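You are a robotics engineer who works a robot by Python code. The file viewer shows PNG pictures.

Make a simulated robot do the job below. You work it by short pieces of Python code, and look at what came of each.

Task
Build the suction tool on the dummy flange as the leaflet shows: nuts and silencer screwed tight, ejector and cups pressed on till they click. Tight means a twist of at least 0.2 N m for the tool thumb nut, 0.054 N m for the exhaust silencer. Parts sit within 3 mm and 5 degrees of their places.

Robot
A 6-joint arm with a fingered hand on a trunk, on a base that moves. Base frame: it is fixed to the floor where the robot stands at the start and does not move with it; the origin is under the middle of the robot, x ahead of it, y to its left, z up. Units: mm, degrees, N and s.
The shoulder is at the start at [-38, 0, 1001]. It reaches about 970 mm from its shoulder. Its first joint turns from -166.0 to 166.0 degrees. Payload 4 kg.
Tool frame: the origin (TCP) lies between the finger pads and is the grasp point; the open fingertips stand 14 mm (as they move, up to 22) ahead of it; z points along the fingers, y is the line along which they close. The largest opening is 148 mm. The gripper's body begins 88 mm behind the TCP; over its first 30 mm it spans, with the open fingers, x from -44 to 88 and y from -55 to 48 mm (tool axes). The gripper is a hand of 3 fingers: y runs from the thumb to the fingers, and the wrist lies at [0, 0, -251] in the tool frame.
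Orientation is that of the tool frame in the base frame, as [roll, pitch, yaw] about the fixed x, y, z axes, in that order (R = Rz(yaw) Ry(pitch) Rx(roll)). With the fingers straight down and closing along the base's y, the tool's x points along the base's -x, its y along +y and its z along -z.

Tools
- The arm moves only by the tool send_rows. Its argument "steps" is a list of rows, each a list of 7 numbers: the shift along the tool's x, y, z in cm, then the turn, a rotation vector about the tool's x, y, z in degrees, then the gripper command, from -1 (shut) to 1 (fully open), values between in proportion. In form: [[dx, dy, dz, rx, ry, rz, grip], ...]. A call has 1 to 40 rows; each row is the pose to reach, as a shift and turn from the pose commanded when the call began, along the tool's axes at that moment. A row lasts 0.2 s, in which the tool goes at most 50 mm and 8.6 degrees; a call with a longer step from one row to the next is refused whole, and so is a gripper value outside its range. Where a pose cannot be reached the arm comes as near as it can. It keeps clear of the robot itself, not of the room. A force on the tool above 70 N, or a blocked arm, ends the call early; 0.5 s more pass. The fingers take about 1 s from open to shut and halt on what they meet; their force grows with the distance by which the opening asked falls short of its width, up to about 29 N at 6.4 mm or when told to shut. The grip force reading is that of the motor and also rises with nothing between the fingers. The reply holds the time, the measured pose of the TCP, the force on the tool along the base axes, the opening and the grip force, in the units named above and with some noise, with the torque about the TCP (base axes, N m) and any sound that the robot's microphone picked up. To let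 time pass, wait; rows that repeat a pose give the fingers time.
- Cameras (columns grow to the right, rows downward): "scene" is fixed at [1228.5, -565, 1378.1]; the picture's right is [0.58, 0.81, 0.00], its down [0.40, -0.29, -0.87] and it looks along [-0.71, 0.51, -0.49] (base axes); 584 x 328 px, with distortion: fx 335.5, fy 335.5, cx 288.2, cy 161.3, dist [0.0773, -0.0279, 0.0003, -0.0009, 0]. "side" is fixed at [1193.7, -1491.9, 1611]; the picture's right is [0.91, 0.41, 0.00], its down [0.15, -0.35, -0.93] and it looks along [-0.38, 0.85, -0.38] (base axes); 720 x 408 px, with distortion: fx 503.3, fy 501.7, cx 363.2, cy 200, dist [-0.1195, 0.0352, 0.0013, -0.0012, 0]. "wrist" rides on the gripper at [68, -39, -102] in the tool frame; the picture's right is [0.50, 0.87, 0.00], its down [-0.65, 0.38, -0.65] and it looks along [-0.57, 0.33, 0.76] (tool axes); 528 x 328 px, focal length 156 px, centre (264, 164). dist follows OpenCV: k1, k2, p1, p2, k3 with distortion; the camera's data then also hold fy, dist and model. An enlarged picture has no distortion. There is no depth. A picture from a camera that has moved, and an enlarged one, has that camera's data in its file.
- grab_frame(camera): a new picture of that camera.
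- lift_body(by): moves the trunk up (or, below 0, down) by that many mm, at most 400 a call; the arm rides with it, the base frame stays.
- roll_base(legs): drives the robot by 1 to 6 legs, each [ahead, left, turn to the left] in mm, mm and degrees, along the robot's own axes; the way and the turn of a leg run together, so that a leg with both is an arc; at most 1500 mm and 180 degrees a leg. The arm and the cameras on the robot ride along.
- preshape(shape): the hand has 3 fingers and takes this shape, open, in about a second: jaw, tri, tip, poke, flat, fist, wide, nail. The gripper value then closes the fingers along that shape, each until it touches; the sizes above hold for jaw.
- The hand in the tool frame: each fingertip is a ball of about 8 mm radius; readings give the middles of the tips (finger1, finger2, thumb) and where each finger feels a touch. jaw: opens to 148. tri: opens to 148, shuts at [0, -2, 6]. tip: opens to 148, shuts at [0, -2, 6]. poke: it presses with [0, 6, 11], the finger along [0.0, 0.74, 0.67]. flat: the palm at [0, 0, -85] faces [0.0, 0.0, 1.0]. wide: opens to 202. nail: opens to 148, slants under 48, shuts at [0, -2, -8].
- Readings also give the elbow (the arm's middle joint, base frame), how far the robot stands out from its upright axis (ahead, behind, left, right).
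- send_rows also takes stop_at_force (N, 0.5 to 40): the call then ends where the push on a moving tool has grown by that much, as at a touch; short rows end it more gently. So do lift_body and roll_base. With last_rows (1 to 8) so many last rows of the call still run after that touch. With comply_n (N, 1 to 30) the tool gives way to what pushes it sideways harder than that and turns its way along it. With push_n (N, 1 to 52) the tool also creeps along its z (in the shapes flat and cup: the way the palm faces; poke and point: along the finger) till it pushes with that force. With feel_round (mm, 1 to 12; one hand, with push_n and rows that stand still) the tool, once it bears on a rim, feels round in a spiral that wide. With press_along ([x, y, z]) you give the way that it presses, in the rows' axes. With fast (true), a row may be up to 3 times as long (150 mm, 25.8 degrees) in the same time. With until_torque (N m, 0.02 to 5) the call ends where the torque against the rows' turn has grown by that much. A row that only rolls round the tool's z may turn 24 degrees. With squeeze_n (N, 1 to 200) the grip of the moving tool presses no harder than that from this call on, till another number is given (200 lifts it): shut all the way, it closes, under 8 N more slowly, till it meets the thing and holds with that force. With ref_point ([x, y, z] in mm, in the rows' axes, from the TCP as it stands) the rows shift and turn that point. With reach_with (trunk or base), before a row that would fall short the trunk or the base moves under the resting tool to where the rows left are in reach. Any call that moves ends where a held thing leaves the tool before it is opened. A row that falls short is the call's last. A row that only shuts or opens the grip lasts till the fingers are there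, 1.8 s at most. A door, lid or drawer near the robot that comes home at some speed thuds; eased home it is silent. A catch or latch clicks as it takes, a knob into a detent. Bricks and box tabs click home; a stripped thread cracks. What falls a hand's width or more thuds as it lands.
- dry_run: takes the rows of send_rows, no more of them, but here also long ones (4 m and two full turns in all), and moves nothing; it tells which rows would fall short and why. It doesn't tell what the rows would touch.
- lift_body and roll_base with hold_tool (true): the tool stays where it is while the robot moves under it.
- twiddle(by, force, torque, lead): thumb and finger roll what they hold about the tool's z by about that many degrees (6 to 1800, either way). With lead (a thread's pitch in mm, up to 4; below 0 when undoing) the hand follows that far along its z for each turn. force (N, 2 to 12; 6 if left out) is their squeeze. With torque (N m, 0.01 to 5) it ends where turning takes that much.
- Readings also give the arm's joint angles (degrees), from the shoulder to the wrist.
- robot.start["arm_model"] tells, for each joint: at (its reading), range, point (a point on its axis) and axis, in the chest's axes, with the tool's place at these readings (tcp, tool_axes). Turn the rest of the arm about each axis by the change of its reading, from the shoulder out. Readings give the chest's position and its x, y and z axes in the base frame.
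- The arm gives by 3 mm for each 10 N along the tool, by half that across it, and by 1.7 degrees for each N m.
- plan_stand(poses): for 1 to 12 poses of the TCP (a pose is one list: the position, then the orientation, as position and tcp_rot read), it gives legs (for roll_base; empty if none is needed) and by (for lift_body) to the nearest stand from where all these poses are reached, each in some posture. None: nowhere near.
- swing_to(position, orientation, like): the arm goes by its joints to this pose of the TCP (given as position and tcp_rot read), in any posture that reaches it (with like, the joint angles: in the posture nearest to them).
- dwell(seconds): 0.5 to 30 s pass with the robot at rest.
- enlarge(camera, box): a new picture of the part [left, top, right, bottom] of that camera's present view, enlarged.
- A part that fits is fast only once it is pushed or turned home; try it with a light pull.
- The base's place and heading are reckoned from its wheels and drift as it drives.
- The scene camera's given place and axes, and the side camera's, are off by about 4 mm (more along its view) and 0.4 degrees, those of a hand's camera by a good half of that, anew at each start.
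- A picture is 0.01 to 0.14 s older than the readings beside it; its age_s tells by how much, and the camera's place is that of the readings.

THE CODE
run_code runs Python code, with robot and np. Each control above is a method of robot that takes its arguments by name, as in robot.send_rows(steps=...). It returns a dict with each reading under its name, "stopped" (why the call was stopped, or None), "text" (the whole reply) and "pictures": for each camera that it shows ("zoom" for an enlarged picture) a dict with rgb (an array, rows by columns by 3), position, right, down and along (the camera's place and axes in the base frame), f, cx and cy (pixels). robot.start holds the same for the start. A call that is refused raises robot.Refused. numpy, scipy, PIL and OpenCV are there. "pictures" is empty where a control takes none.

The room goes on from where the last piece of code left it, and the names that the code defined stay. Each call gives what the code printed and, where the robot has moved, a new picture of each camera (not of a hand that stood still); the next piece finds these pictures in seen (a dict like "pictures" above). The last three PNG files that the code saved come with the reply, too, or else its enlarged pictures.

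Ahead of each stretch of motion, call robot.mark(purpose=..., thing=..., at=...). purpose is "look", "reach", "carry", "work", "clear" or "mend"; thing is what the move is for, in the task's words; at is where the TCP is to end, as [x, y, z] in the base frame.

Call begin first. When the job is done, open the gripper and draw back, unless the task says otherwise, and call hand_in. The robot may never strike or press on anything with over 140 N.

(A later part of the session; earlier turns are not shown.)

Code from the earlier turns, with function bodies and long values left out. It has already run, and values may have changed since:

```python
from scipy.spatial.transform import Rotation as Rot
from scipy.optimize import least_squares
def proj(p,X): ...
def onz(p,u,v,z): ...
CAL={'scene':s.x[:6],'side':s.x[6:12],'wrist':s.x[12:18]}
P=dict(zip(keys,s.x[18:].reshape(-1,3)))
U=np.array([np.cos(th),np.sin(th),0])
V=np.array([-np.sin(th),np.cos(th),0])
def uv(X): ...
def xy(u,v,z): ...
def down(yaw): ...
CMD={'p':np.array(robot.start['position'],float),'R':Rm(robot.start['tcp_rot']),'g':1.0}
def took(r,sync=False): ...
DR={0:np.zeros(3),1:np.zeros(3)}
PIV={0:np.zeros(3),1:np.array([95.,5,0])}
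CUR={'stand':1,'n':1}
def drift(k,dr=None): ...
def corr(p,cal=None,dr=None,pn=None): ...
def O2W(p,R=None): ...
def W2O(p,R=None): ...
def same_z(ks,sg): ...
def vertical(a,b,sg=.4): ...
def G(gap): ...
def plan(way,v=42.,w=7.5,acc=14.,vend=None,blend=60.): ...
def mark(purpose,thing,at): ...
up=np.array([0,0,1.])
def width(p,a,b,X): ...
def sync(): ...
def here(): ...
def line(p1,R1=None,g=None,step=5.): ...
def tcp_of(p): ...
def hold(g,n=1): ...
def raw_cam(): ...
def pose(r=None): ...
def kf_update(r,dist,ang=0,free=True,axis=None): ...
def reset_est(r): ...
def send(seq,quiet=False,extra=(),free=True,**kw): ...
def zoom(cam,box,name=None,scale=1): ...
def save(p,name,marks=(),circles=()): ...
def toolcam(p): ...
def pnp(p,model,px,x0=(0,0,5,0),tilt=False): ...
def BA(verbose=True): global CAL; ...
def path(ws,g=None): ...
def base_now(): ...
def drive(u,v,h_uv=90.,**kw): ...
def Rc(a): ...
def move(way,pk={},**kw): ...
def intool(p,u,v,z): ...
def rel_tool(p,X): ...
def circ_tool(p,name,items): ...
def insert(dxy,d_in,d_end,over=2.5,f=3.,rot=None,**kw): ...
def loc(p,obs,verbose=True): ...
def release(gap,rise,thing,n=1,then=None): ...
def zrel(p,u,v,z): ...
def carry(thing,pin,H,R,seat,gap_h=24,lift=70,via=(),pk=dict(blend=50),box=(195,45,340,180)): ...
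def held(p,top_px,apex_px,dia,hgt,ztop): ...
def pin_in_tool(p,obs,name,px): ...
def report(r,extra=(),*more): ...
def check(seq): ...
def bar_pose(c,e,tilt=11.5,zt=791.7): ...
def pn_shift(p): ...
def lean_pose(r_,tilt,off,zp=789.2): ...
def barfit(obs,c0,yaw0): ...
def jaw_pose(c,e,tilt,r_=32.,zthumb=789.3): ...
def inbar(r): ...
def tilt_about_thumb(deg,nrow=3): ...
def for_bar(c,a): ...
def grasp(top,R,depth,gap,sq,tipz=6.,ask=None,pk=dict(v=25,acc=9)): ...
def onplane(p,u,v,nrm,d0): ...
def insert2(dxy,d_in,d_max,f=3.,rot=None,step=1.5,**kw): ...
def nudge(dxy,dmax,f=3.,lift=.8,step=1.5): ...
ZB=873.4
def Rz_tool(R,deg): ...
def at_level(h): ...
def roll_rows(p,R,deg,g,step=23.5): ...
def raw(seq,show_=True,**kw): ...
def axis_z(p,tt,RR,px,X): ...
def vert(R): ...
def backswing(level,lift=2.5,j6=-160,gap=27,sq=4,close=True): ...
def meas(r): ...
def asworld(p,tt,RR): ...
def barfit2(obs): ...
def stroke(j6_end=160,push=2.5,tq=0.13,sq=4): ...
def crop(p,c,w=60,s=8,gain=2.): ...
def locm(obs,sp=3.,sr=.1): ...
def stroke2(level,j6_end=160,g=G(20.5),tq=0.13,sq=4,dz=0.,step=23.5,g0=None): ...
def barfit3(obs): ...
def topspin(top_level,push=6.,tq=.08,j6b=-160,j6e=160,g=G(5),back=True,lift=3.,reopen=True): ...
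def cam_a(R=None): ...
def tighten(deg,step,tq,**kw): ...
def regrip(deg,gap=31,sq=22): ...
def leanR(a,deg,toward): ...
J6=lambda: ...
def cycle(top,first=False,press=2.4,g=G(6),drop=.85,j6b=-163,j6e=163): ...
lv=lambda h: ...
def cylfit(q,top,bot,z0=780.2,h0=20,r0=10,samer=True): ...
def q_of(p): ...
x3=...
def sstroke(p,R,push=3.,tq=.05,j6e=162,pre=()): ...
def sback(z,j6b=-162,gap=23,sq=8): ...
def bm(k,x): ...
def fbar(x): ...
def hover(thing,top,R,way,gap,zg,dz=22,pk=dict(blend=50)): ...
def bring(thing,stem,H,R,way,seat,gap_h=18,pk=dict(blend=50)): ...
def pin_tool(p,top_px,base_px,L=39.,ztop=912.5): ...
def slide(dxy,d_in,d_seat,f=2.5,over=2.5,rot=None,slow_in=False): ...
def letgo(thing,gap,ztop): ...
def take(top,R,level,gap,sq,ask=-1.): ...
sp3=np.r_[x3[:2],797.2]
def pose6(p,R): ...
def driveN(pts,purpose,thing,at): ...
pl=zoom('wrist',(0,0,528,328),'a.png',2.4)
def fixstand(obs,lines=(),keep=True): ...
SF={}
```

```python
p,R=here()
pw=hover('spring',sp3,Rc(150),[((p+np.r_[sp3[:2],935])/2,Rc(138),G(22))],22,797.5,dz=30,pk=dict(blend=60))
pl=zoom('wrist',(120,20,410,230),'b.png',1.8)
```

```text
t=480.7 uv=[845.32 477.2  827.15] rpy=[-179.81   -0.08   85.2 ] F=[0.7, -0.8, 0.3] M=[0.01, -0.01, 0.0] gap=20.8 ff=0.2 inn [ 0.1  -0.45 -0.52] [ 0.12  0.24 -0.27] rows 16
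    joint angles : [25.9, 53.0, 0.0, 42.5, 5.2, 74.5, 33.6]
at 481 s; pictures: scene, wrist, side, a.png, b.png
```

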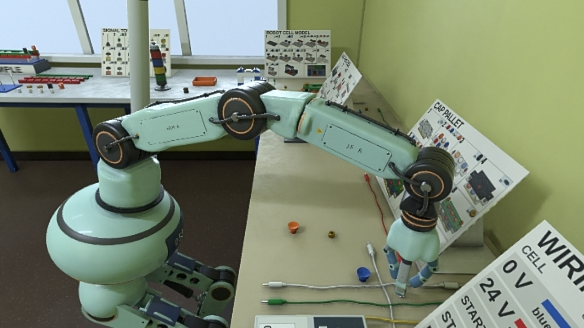

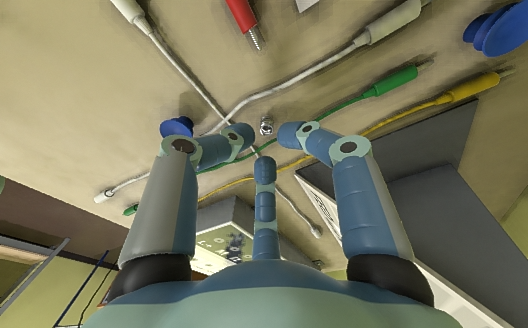

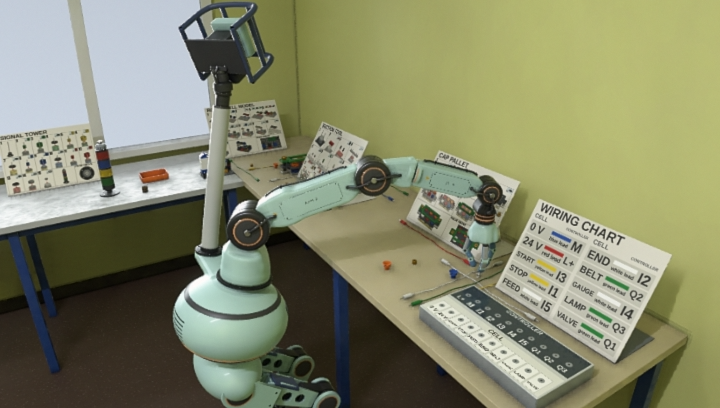

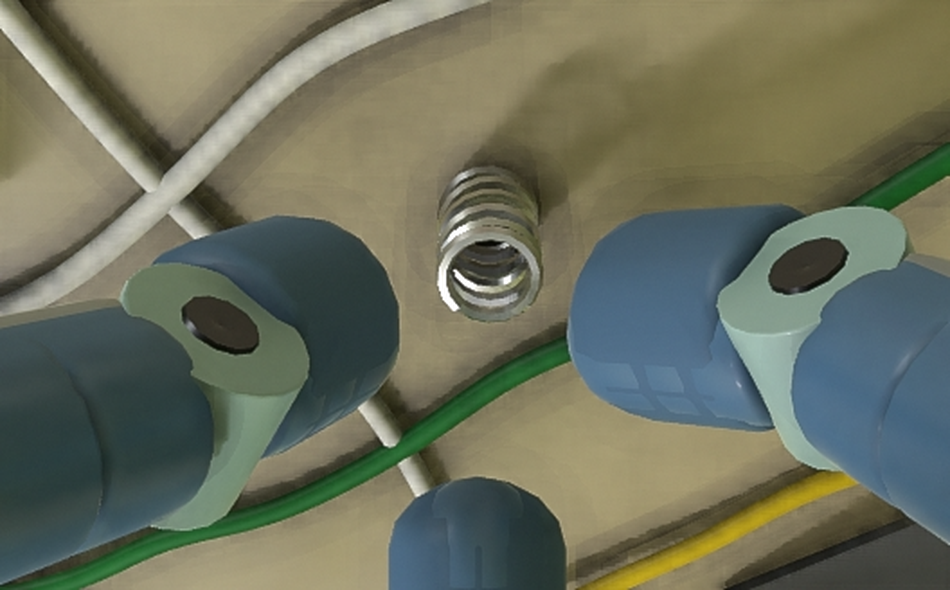

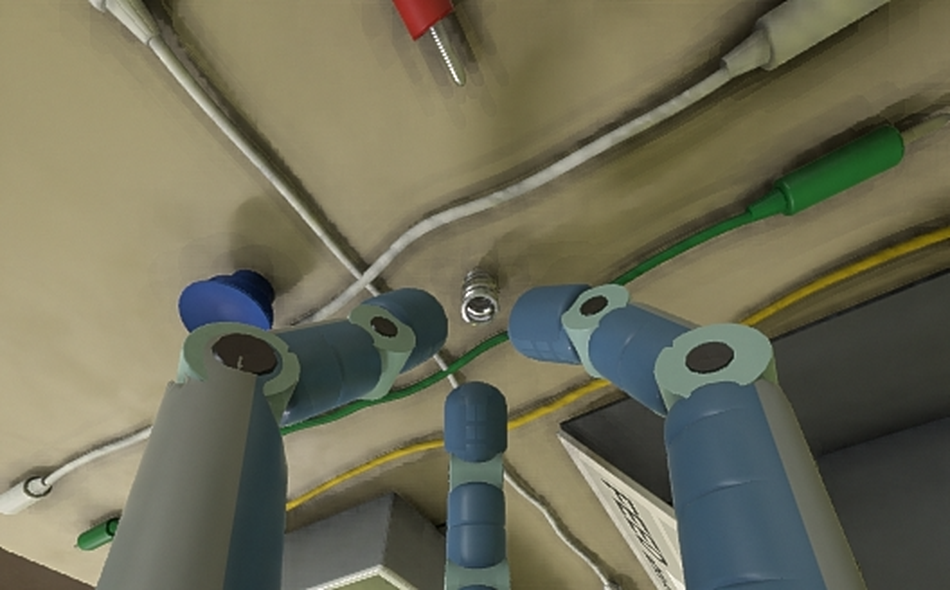

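```python
print(here(), pose())
```

```text
(array([966.78, -87.21, 827.15]), array([[ 0.08,  1.  , -0.  ],
       [ 1.  , -0.08,  0.  ],
       [ 0.  , -0.  , -1.  ]])) (array([963.09, -77.87, 827.15]), array([[ 0.09,  1.  , -0.  ],
       [ 1.  , -0.09,  0.  ],
       [ 0.  , -0.  , -1.  ]]))
at 481 s; pictures: none, as the robot has not moved
```

```python
save(pw,'a.png')
print({k:uv(P[k]).round(1) for k in P})
```

```text
{'ph1': array([560.6, 377. , 790.6]), 'ph2': array([593.4, 417.2, 790.7]), 'collarA': array([666.5, 355.6, 791.3]), 'spacerA': array([751.8, 317. , 801.2]), 'orangeA': array([648.2, 257.8, 802. ]), 'blueA': array([804.4, 404.7, 801.2]), 'sil': array([737.2, 270.7, 803.4]), 'nutA': array([323.2, 337.7, 793.6]), 'barh1': array([254.2, 567.3, 793.6]), 'barh2': array([259.8, 618.7, 793.5]), 'nip': array([ 58.8, 284.5, 881.6]), 'st1top': array([243.9, 477.8, 831.9]), 'st2top': array([249.2, 521.3, 831.8]), 'st1bot': array([244.7, 478.6, 793.8]), 'st2bot': array([249.2, 522.2, 793.8]), 'studLtop': array([ 31.3, 284.8, 885.8]), 'studRtop': array([ 83.3, 284.6, 885.8]), 'studRbot': array([ 83.1, 284.7, 826.4]), 'studLbot': array([ 31.3, 284.8, 826.1]), 'ejtop': array([-187.5,  274.6,  816.6]), 'nutB': array([327.1, 704.9, 793.7]), 'boltFR': array([112.6, 324.3, 789.3]), 'boltNR': array([112.1, 244.2, 789.4]), 'boltNL': array([  2. , 244.7, 789.3]), 'collarB': array([-241.6,  287.6,  791.2]), 'collarC': array([-607.2,  246.2,  791.2]), 'palnut': array([-415.4,  355.3,  864.6]), 'spring2': array([710.2, 318.3, 796.5]), 'pc1': array([568.8, 347.4, 790.5]), 'pc2': array([530.2, 378.6, 790.6]), 'pc3': array([585.2, 446.8, 790.5]), 'pc4': array([623.7, 415.4, 790.6]), 'qh1': array([584. , 454. , 790.4]), 'qh2': array([531.9, 453.7, 790.3]), 'qc1': array([601.7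, 429.6, 790.3]), 'qc2': array([601.4, 478.7, 790.3]), 'qc3': array([513.9, 478.2, 790.1]), 'qc4': array([514.6, 428.8, 790.3]), 'spacerB': array([-375.5,  621.8,  801.2]), 'collarD': array([-239.1,  641.8,  791.1]), 'boltFL': array([  2.4, 324.9, 789.2]), 'spring3': array([845.1, 477.4, 797.2]), 'st3top': array([264.7, 664.4, 831.7]), 'st3bot': array([264.8, 664.5, 793.8]), 'st4top': array([269.1, 708.1, 832. ]), 'st4bot': array([269.2, 707.8, 793.7]), 'ejtip': array([ 58.8, 284.5, 910.2]), 'spring1': array([539.1, 206.2, 797.2]), 'nutAtop': array([ 83.3, 284.6, 887.3]), 's1': array([174.5, 283.7, 912.6]), 's1b': array([174.5, 283.7, 873.6]), 's2': array([130.5, 284. , 912.6]), 's2b': array([130.5, 284. , 873.6]), 's3': array([-13.9, 284.9, 912.6]), 's3b': array([-13.9, 284.9, 873.6]), 's4': array([-57.9, 285.2, 912.6]), 's4b': array([-57.9, 285.2, 873.6]), 'cpL': array([-73. , 265.1, 873.6]), 'cpR': array([-73.5, 300.9, 873.6]), 'cmL': array([190.7, 268.7, 873.6]), 'cmR': array([190.2, 304.5, 873.6])}
at 481 s; pictures: a.png
```

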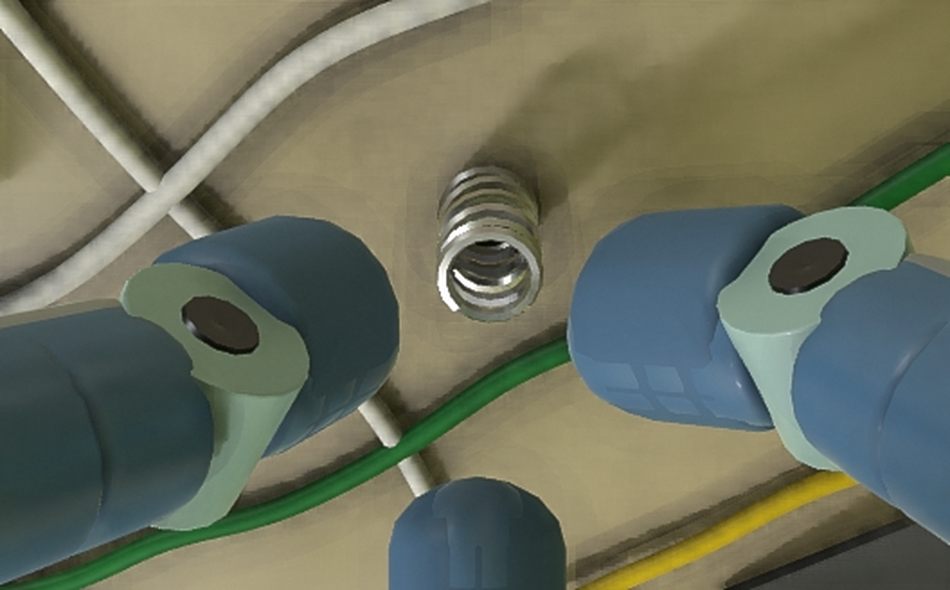

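```python
c=zrel(pw,491,277,797.2); print(uv(c), uv(here()[0]))
for n,px in dict(g1=(420,440),g2=(480,385),g3=(560,350),g0=(330,480),w1=(380,430),w2=(200,230),w3=(300,65),w4=(230,120),cross=(165,180)).items():
    X=zrel(pw,*px,782.5); d=uv(X)[:2]-uv(c)[:2]; print(n,d.round(1),round(np.linalg.norm(d),1),round(np.degrees(np.arctan2(d[1],d[0]))))
```

```text
[843.68 479.85 797.2 ] [845.32 477.2  827.15]
g1 [ 25.  -25.8] 35.9 -46
g2 [ 21.1 -13.4] 25.0 -33
g3 [21.7 -1.1] 21.7 -3
g0 [ 24.5 -41.3] 48.0 -59
w1 [ 20.5 -29.8] 36.2 -55
w2 [-17.5 -32.6] 37.0 -118
w3 [-28.1  -9.5] 29.7 -161
w4 [-27.  -20.5] 33.9 -143
cross [-25.  -32.2] 40.7 -128
at 481 s; pictures: none, as the robot has not moved
```

```python
H=take(c,Rc(150),12,20,5); print(H)
p,R=here()
```

```text
resid [-0.16 -0.21]
t=483.1 uv=[843.73 480.14 798.41] rpy=[179.93   0.03  85.46] F=[-0.1, -0.9, 0.4] M=[-0.04, 0.03, -0.01] gap=9.1 ff=5.1 inn [0.47 0.48 0.48] [-0.09 -0.21  0.18] rows 3
    mean force : [-0.6, 0.01, 0.34]
    fingertips : [[10.3, 5.7, 5.9], [-11.7, 6.0, 6.1], [0.2, -13.1, 6.7]]
    touch : [[5.0, 3.2, 6.2], [-6.2, 1.7, 5.9], [-1.1, -6.6, 6.2]]
18.208583979014747
at 483 s; pictures: scene, wrist, side
```

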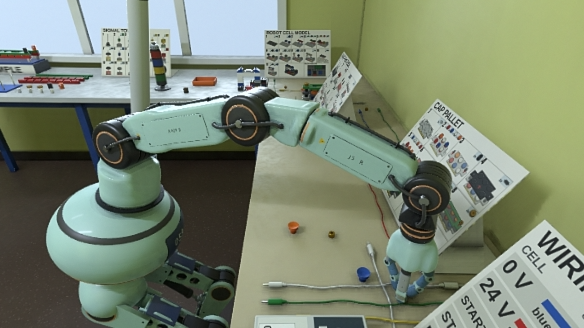

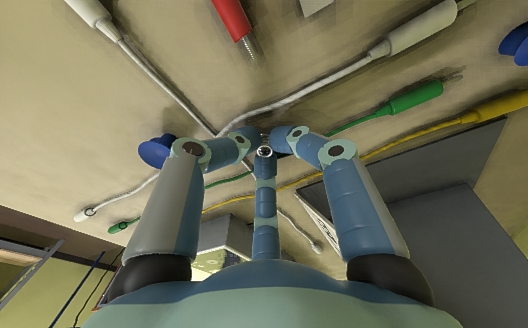

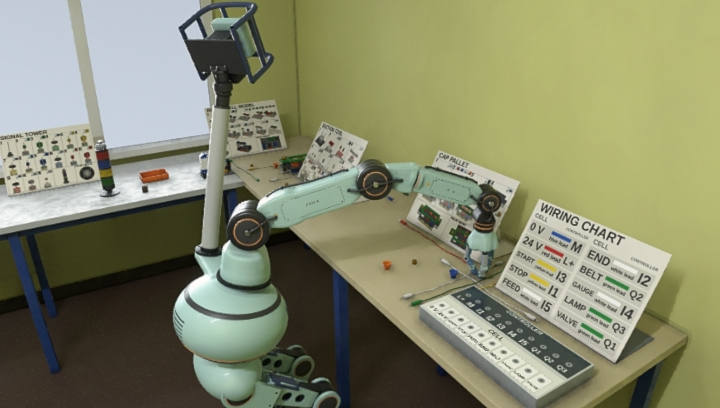

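```python
pw=bring('spring','s1',H,Rc(150),[(p+up*90,R,None),(xy(420,340,965),Rc(150),None)],0)
```

```text
t=488.1 uv=[174.06 283.84 947.19] rpy=[179.99   0.06  85.47] F=[0.0, 0.1, 1.0] M=[0.01, -0.01, -0.01] gap=9.2 ff=5.1 inn [-0.45  0.62 -2.63] [-0.09 -0.01  0.1 ] rows 24
    fingertips : [[10.0, 4.7, 6.3], [-9.6, 5.2, 5.6], [0.2, -13.1, 6.7]]
    touch : [[5.1, 2.5, 5.9], [-6.4, 2.1, 5.9], [-1.1, -7.1, 5.9]]
    joint angles : [-44.2, 26.5, 0.0, 76.3, -8.4, 69.4, 106.6]
at 488 s; pictures: scene, wrist, side, a.png
```

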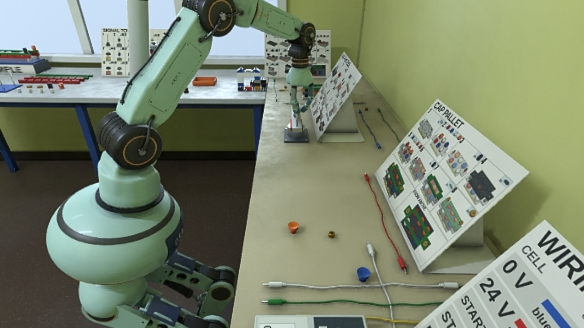

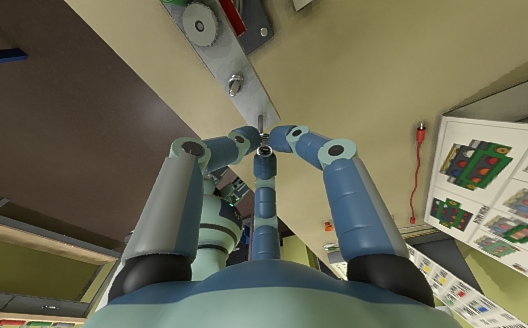

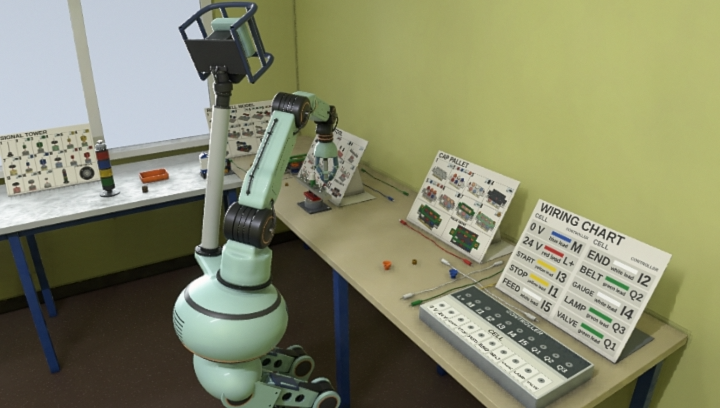

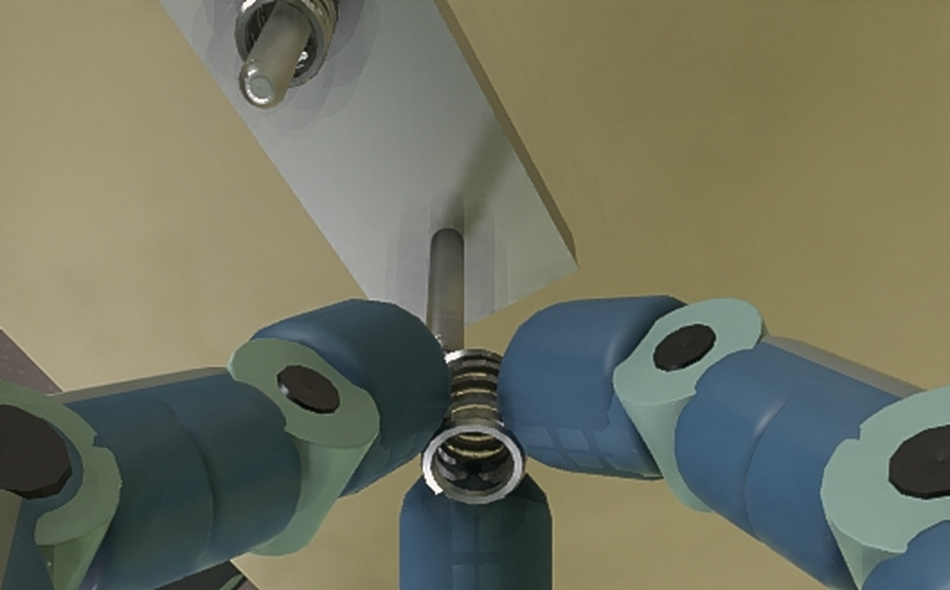

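```python
t,R=here()
zt=t[2]-912.5
print('z tip in tool',zt)
b=intool(pw,447,243,t[2]-873.4); print('base in tool',b, uv(t+R@b))
s2=intool(pw,258,88,t[2]-912.5); print('s2 top', s2, uv(t+R@s2))
tt,bb=held(pw,473,463,(473,348),13.1,17,H-17) if False else held(pw,(473,463),(473,348),13.1,17,H-17)
pz=zoom('wrist',(245,115,285,160),'a.png',1.6)
ps=zoom('scene',(286,95,308,125),'b.png',1.6)
pd=zoom('side',(310,165,334,195),'c.png',1.6)
```

```text
z tip in tool 34.68735767420276
base in tool [-6.28 -2.19 73.79] [175.37 277.24 873.41]
s2 top [ 15.46 -40.84  34.69] [131.   276.73 912.48]
held top [-0.18 -0.86  1.21] bottom [-0.5  -0.57 18.21]
at 488 s; pictures: a.png, b.png, c.png
```

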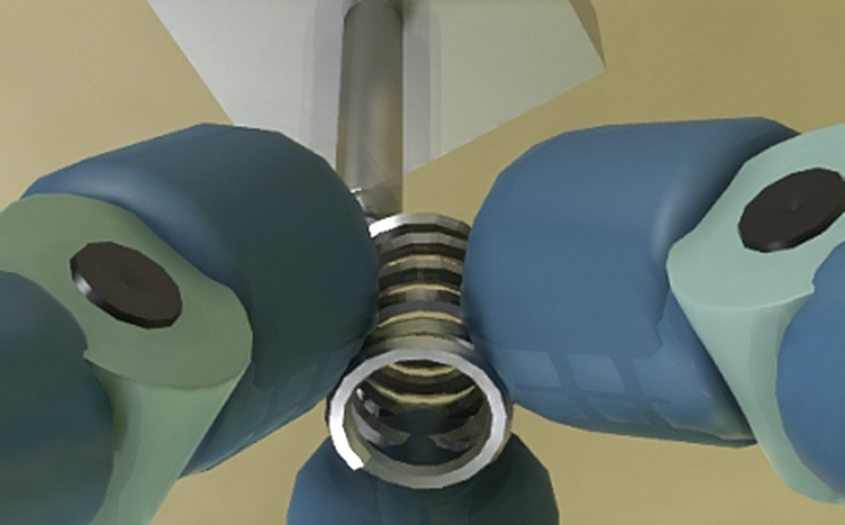

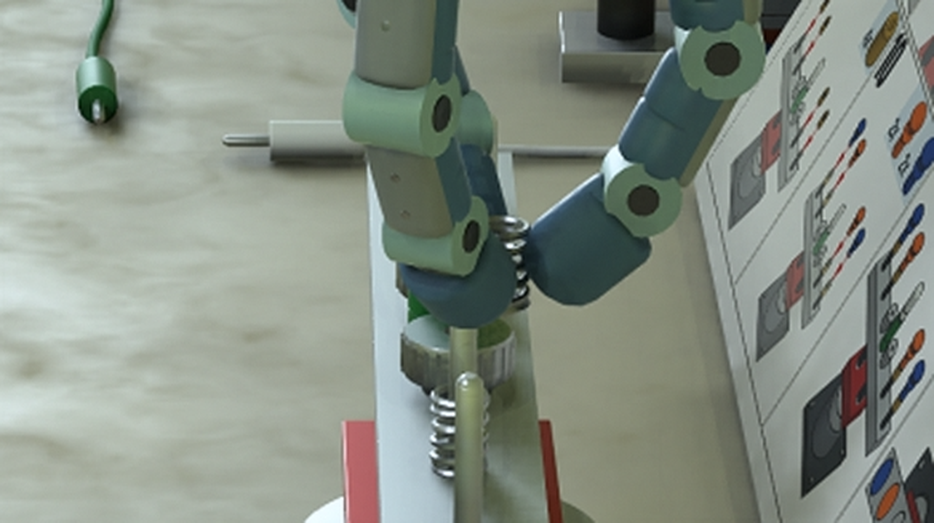

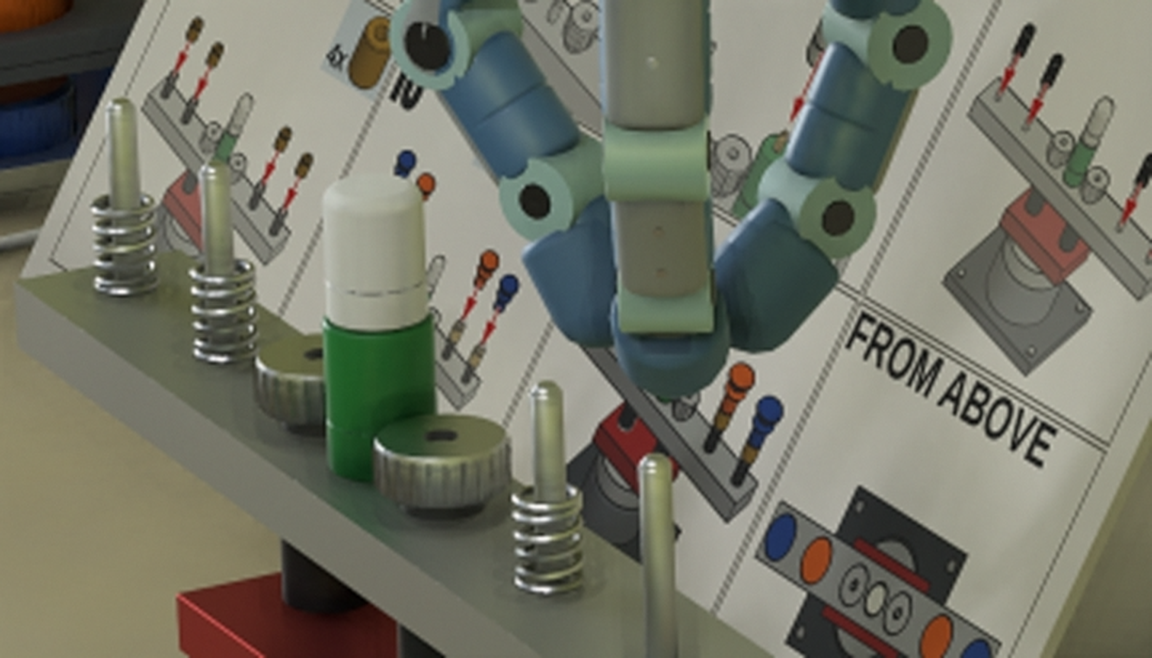

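```python
a=pin_tool(pw,(446,352),(447,243))
dxy=a[:2]-(tt[:2]+bb[:2])/2; din=a[2]-H; print(dxy,din)
fixstand([(pw,{'s1b':(447,243),'s2':(258,88)})])
```

```text
pin [-6.16 -1.98 35.44] z est 34.7 res [-0.6  0.8  1.  -1.1  0.6] world [175.47 277.49 911.75]
[-5.82 -1.26] 17.23317279913038
drift [  5.82 -13.16   0.38] -> [ 2.83 -9.31 -0.28] res max 1.4 last pn [ 0.42 -0.79  0.18]
at 488 s; pictures: none, as the robot has not moved
```

```python
mark('carry','spring',np.r_[P['s1'][:2],ZB+H])
d=slide(dxy,din,din+39)
ps=zoom('side',(310,165,334,195),'c.png',1.2)
```

```text
t=491.6 uv=[176.33 283.94 890.9 ] rpy=[179.99   0.02  84.82] F=[-1.0, 0.1, 0.9] M=[0.02, 0.01, 0.01] gap=10.0 ff=4.9 inn [ 1.08 -0.78  2.45] [-0.04 -0.02  0.03]
    STOP stopped in row 15: the force on the tool changed by as much as was asked; the commanded po
    fingertips : [[11.6, 4.7, 7.0], [-10.1, 6.1, 5.3], [0.2, -13.1, 6.7]]
    touch : [[6.3, 2.8, 6.5], [-4.7, 1.6, 6.6], [0.2, -7.5, 5.6]]
    went down 56.3 pin at 17.2 seat at 56.2
at 492 s; pictures: scene, wrist, side, c.png
```

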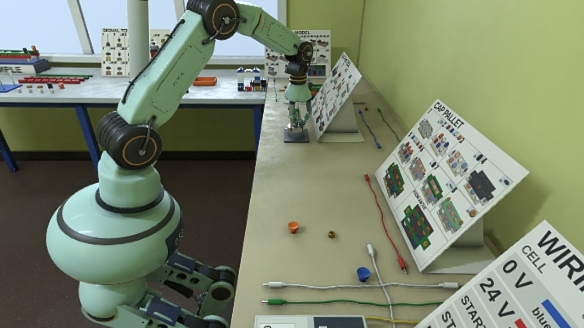

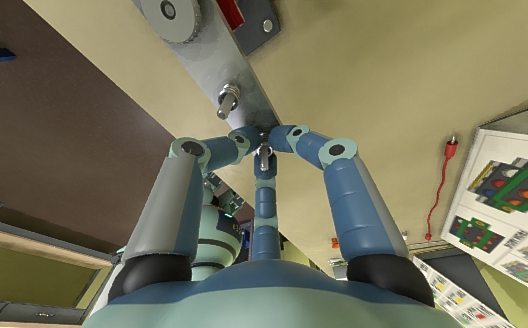

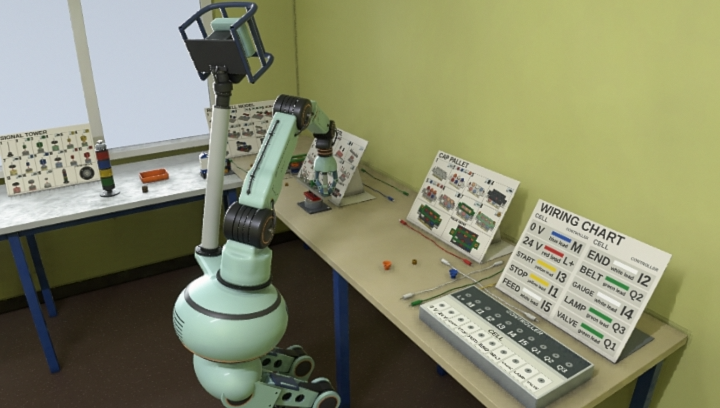

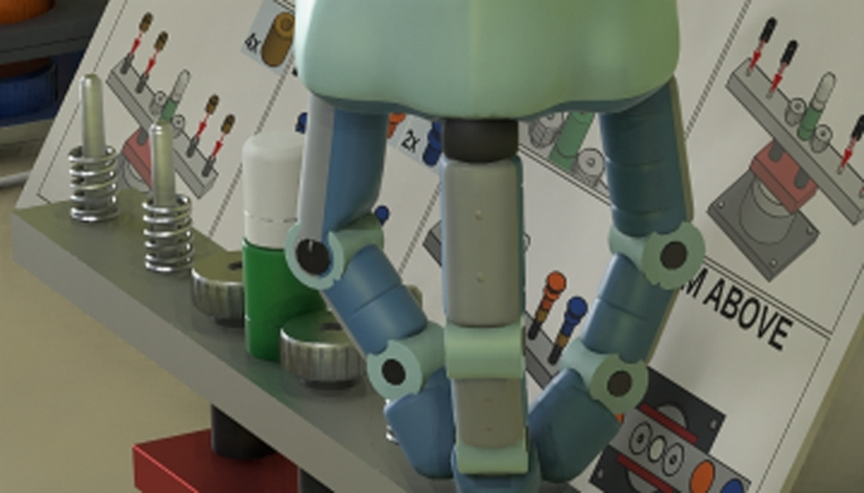

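```python
letgo('spring',19,940)
ps=zoom('side',(300,168,334,198),'c.png',1.2)
pw=hover('brass collar',P['collarA'],Rc(150),[(xy(400,325,935),Rc(150),G(26))],26,780.2+6+8.8)
```

```text
t=493.8 uv=[176.21 283.95 939.39] rpy=[-180.      0.02   84.82] F=[-0.6, 0.3, -0.7] M=[0.03, -0.01, 0.03] gap=19.0 ff=0.1 inn [-0.29  0.22 -1.68] [-0.01  0.03 -0.01] rows 6
t=497.5 uv=[666.28 355.15 818.16] rpy=[179.95   0.13  85.4 ] F=[0.1, -0.1, -0.4] M=[-0.01, -0.03, -0.02] gap=25.0 ff=0.1 inn [-0.74 -0.42  1.93] [-0.19 -0.06  0.  ] rows 18
    joint angles : [12.8, 24.3, 0.0, 99.1, 3.1, 45.7, 44.7]
at 498 s; pictures: scene, wrist, side, c.png, a.png
```

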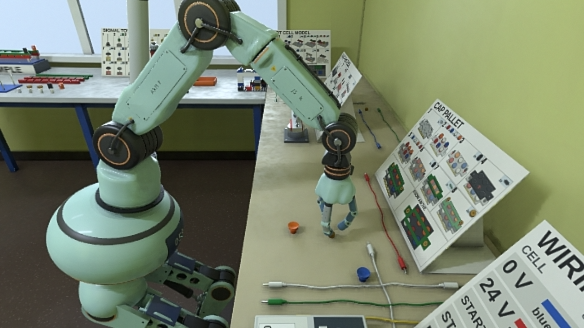

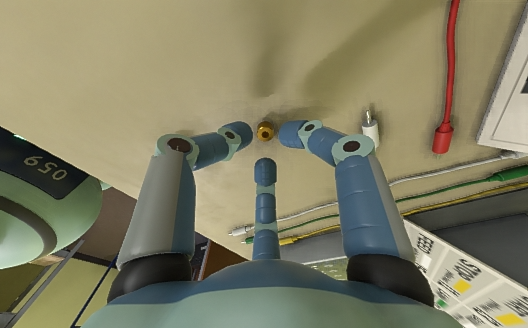

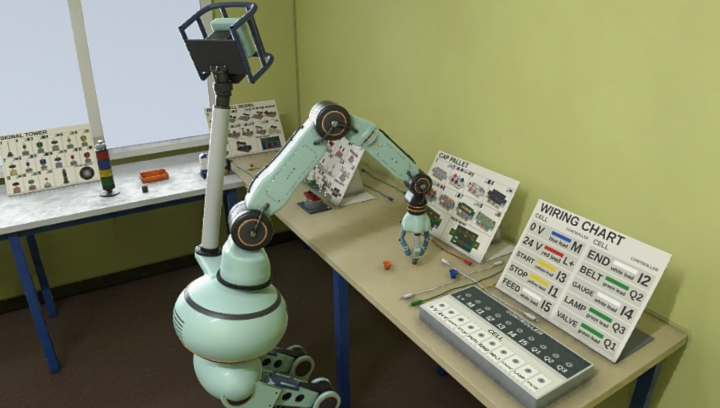

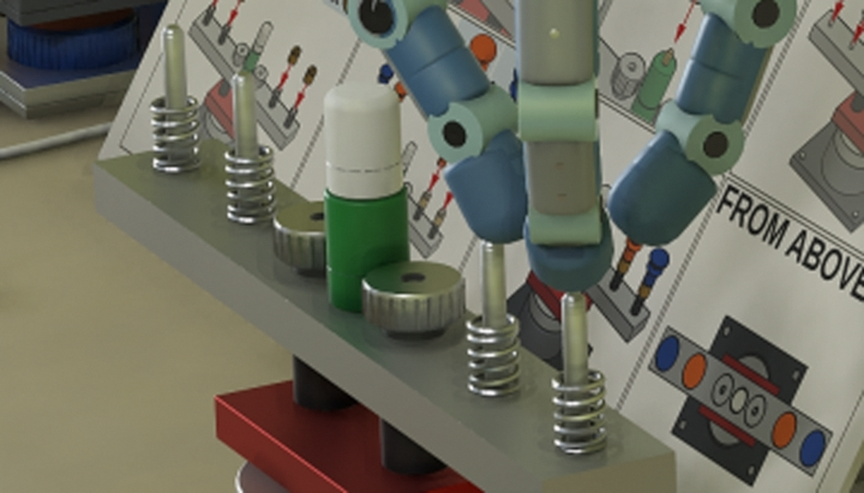

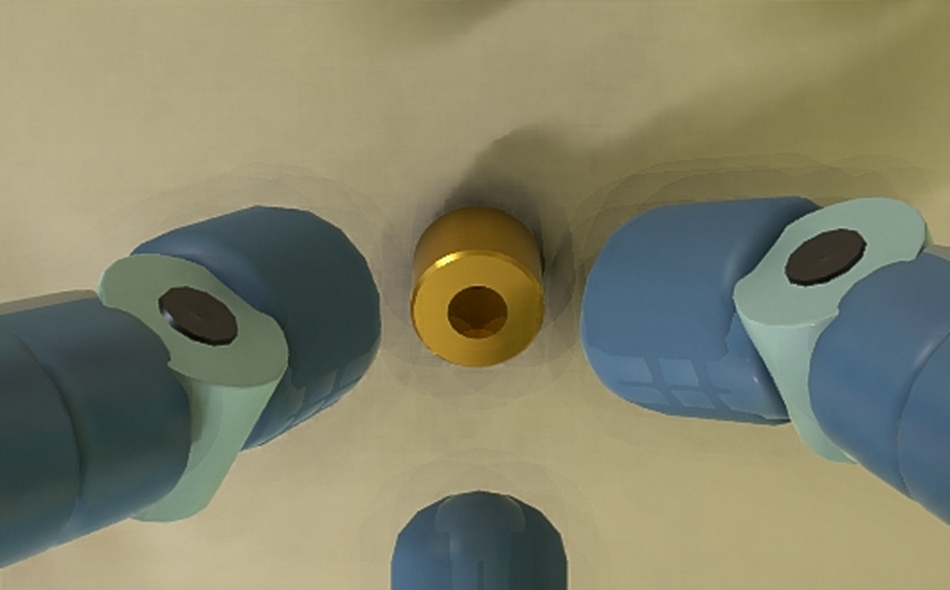

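```python
c=zrel(pw,478,312,791.3); print(uv(c))
H=take(c,Rc(150),8.8,24,5); print(H)
```

```text
[666.53 354.98 791.3 ]
   resid [ 0.3  -1.15]
t=499.8 uv=[666.65 354.77 794.73] rpy=[179.94   0.06  85.4 ] F=[0.4, 0.6, -0.6] M=[-0.02, 0.01, -0.07] gap=13.9 ff=5.5 inn [-0.05 -0.55 -0.62] [-0.2  -0.18  0.  ] rows 3
    mean force : [0.33, -0.09, -0.13]
    fingertips : [[12.0, 7.4, 5.0], [-11.6, 7.2, 6.2], [-0.6, -13.4, 4.9]]
    touch : [[7.3, 2.2, 6.4], [-7.0, 4.1, 6.0], [0.8, -8.0, 4.8]]
14.528754118210486
at 500 s; pictures: scene, wrist, side
```

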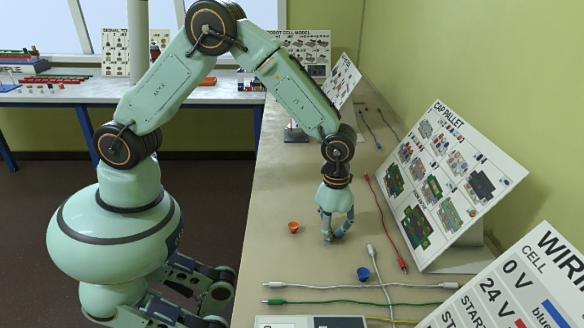

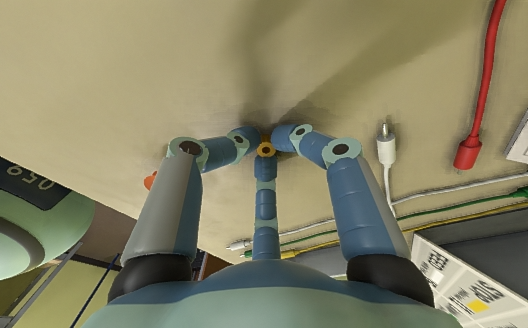

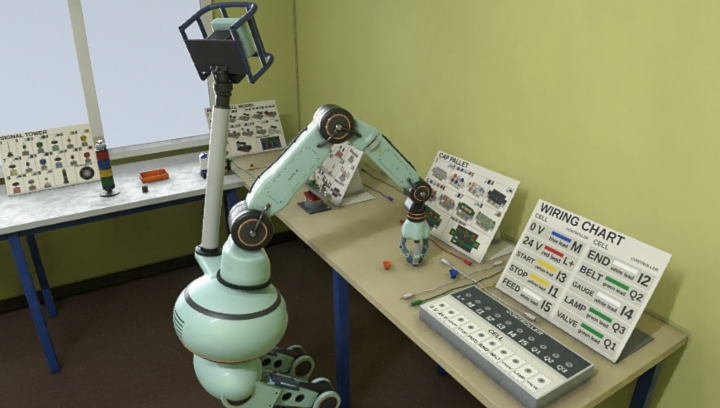

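```python
p,R=here()
pw=bring('brass collar','s1',H,Rc(150),[(p+up*70,R,None),(xy(400,315,965),Rc(150),None)],17,gap_h=22)
```

```text
t=503.8 uv=[174.23 284.62 949.82] rpy=[-179.67   -0.16   85.34] F=[0.5, 0.2, -0.5] M=[-0.01, 0.03, -0.02] gap=13.3 ff=5.6 inn [0.48 1.51 1.13] [ 0.18  0.31 -0.05] rows 19
    fingertips : [[12.0, 7.4, 5.0], [-11.9, 5.9, 5.0], [0.4, -13.6, 5.7]]
    touch : [[7.1, 2.9, 5.5], [-7.1, 3.4, 4.9], [-0.2, -8.2, 6.0]]
    joint angles : [-44.5, 25.5, 0.0, 77.4, -8.3, 69.0, 106.3]
at 504 s; pictures: scene, wrist, side, a.png
```

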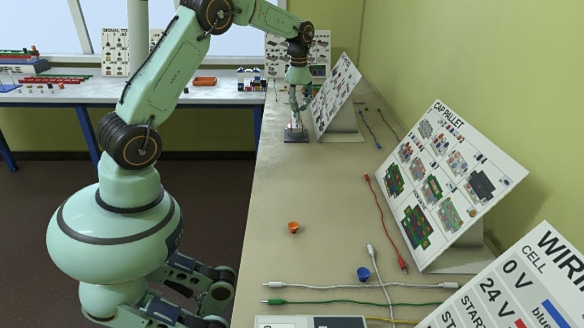

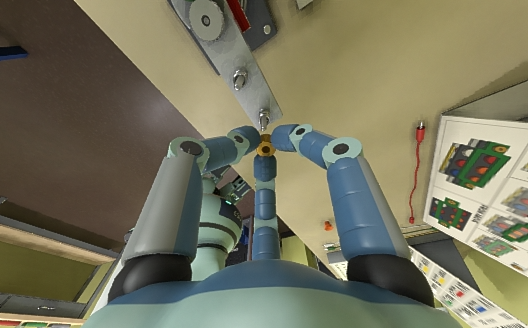

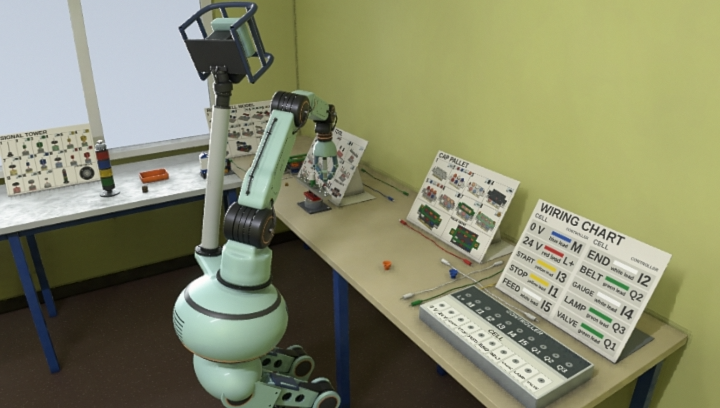

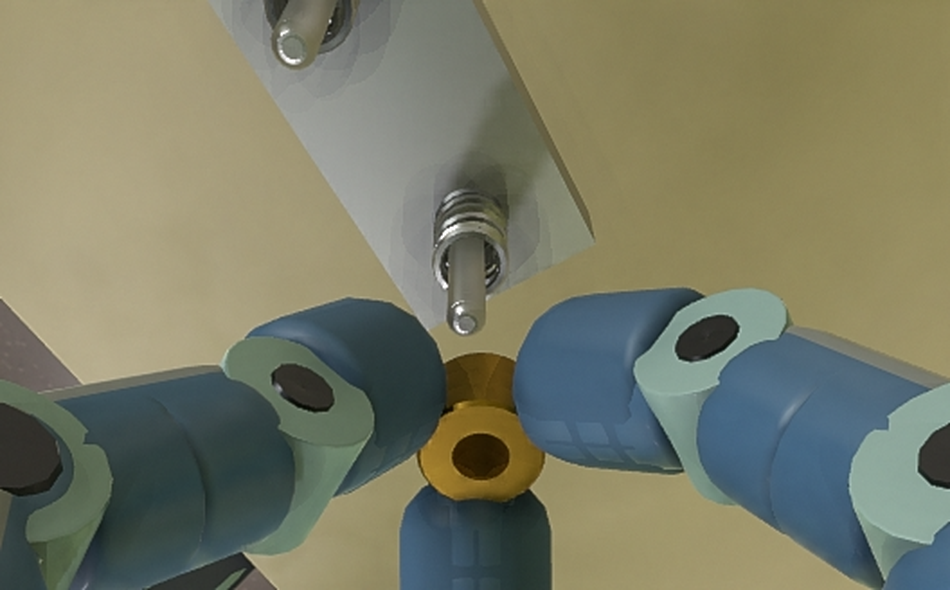

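```python
t,R=here(); zt=t[2]-912.5
for dz in(-1.5,0,1.5):
    a=intool(pw,465,324,zt+dz); b=intool(pw,290,48,zt+dz); print(dz,a,b,np.linalg.norm(a-b))
tt,bb=held(pw,(480,455),(480,352),15.7,11,H-11)
ps=zoom('scene',(291,101,303,116),'b.png',1.6)
pd=zoom('side',(315,175,327,188),'c.png',1.6)
```

```text
-1.5 [-0.66 -1.71 35.82] [ 21.41 -39.24  35.82] 43.53223201249618
0 [-1.37 -1.3  37.32] [ 20.94 -39.24  37.32] 44.01324818928645
1.5 [-2.08 -0.9  38.82] [ 20.48 -39.25  38.82] 44.49426436607671
held top [-0.15  0.14  3.53] bottom [ 0.14  0.05 14.53]
at 504 s; pictures: b.png, c.png
```

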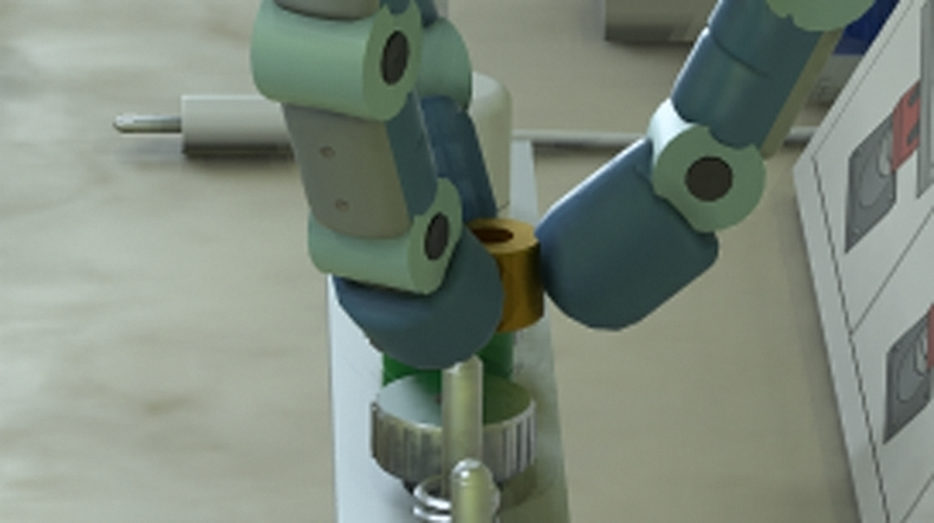

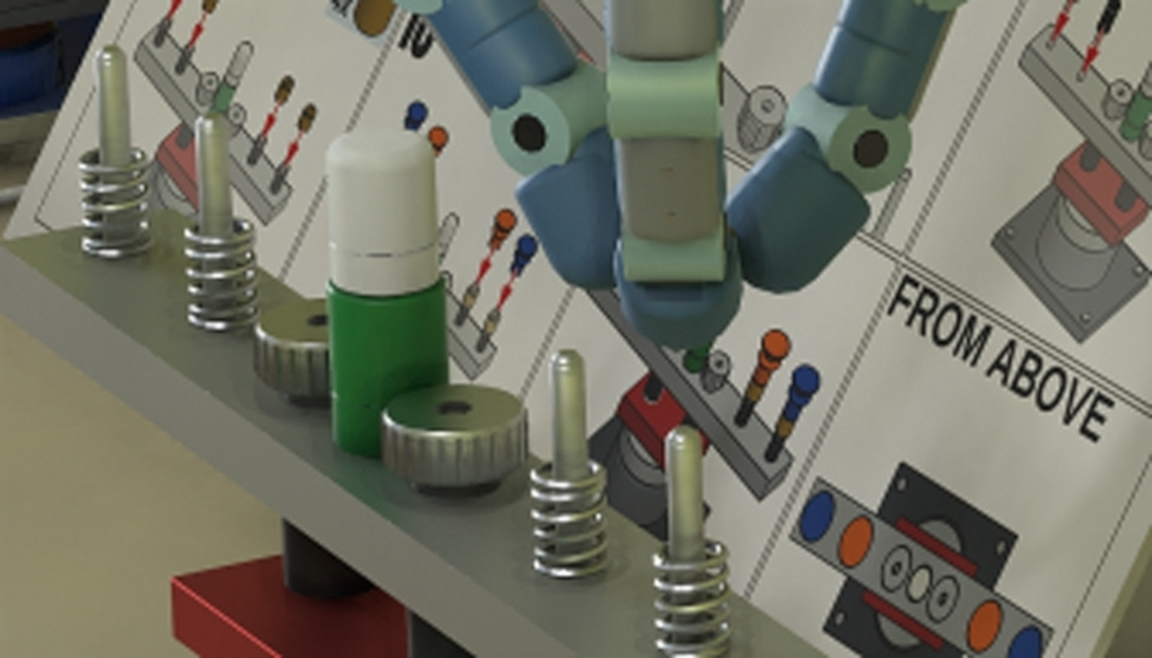

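```python
for q,nm in((ps,'scene'),(pd,'side')):
    qq=corr(q)
    A=proj(qq,P['s1']);B=proj(qq,P['s1']+up*33.8);Cu=proj(qq,P['s1']+U)-A;Cv=proj(qq,P['s1']+V)-A
    print(nm,A,B-A,Cu,Cv)
ps=zoom('scene',(294,104,300,112),'b.png',1.6)
qq=corr(ps);A=proj(qq,P['s1']);print(A,proj(qq,P['s1']+up*33.8)-A,proj(qq,P['s1']+U)-A,proj(qq,P['s1']+V)-A)
```

```text
scene [469.86 465.45] [   3.01 -221.24] [0.26 2.58] [ 6.89 -0.04]
side [683.7  429.03] [  -6.62 -189.55] [2.75 1.79] [ 5.29 -1.12]
[464.74 479.69] [   3.01 -221.24] [0.26 2.58] [ 6.89 -0.04]
at 504 s; pictures: b.png
```

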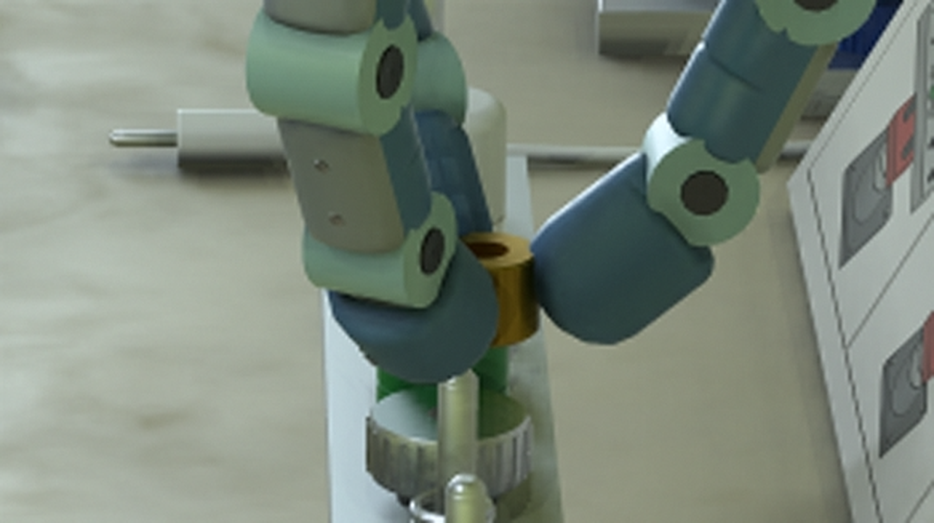

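```python
din=zt-H; dxy=np.array([-1.75,-1.2])
d=slide(dxy,din,din+22,slow_in=True)
pw=zoom('wrist',(220,80,310,170),'a.png',1.8)
```

```text
t=507.6 uv=[174.09 282.94 906.14] rpy=[179.89  -0.01  85.34] F=[-0.8, 0.1, 1.0] M=[-0.01, -0.01, -0.01] gap=14.0 ff=4.9 inn [0.68 0.89 3.61] [ 0.01 -0.22 -0.  ]
    STOP stopped in row 16: the force on the tool changed by as much as was asked; the commanded po
    fingertips : [[13.2, 7.2, 5.1], [-11.3, 6.8, 5.1], [0.2, -13.2, 5.5]]
    touch : [[7.8, 4.0, 4.5], [-7.0, 4.0, 5.2], [1.1, -8.2, 4.6]]
    went down 43.7 pin at 22.8 seat at 44.8
at 508 s; pictures: scene, wrist, side, a.png
```

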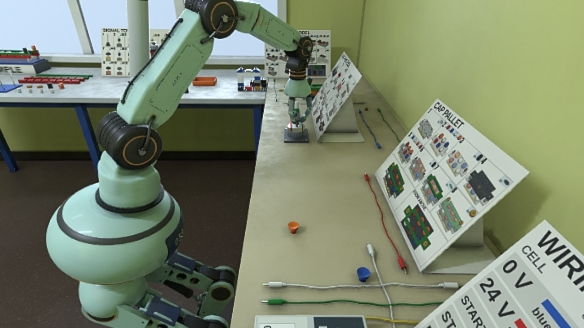

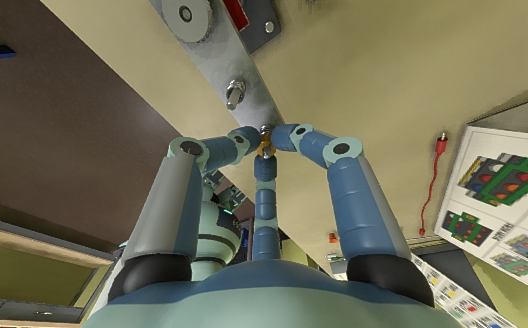

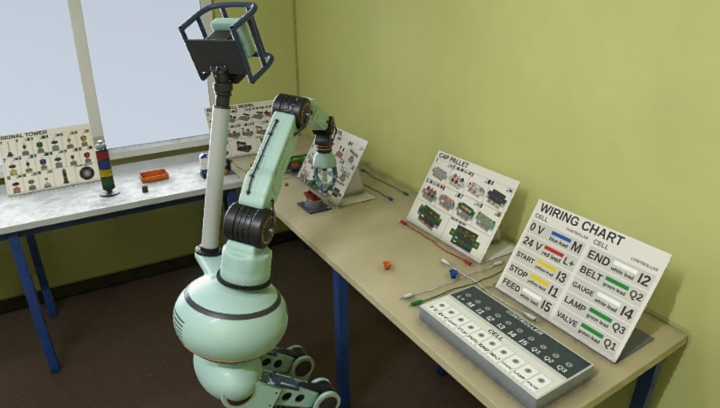

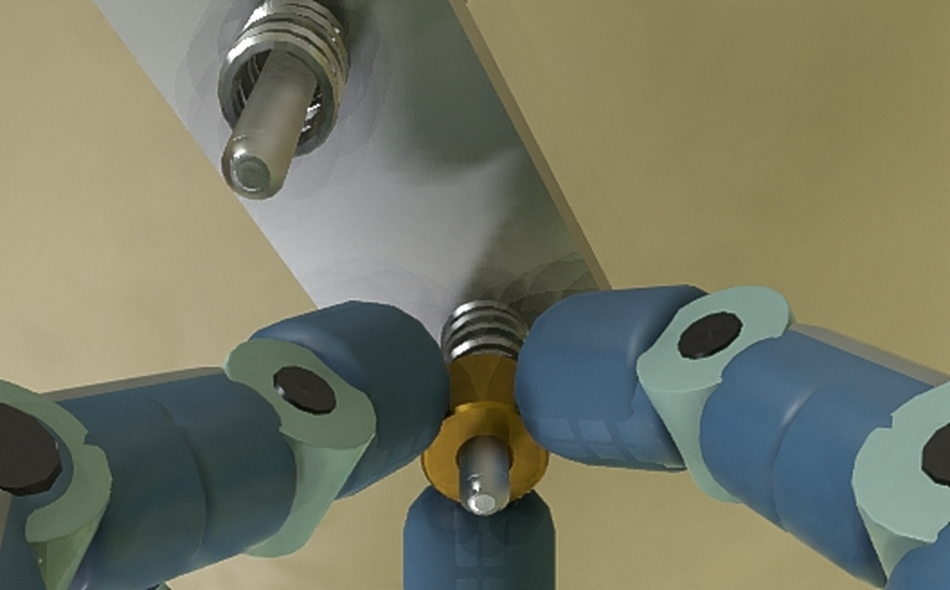

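```python
p,R=here()
b,h=base_now(); bw=uv(O2W(b)); print(bw)
tp=xy(bw[0]-440,bw[1]+235,965)
mark('clear','brass collar',tp)
seq=hold(G(22),1); CMD['g']=G(22)
seq+=plan([(np.r_[p[:2],960],R,G(22)),(tp,Rc(150),G(26))],blend=30)
print(len(seq),check(seq)); print([uv(O2W(s[0])).round(0) for s in seq])
```

```text
[ 549.45 -115.42    0.  ]
10 would fall short: row 8, 9, 10 (row 8: the arm would meet the robot's body; short by 3.0 mm and 0.0 degrees; the last pose is in reach with the trunk moved by 50.0 mm; with reach_with the robot looks for a place from which the rows are in reach)
[array([174., 283., 906.]), array([174., 283., 913.]), array([174., 283., 934.]), array([168., 266., 960.]), array([153., 228., 962.]), array([138., 191., 963.]), array([125., 160., 964.]), array([117., 138., 964.]), array([111., 124., 965.]), array([109., 120., 965.])]
at 508 s; pictures: scene, wrist, side
```

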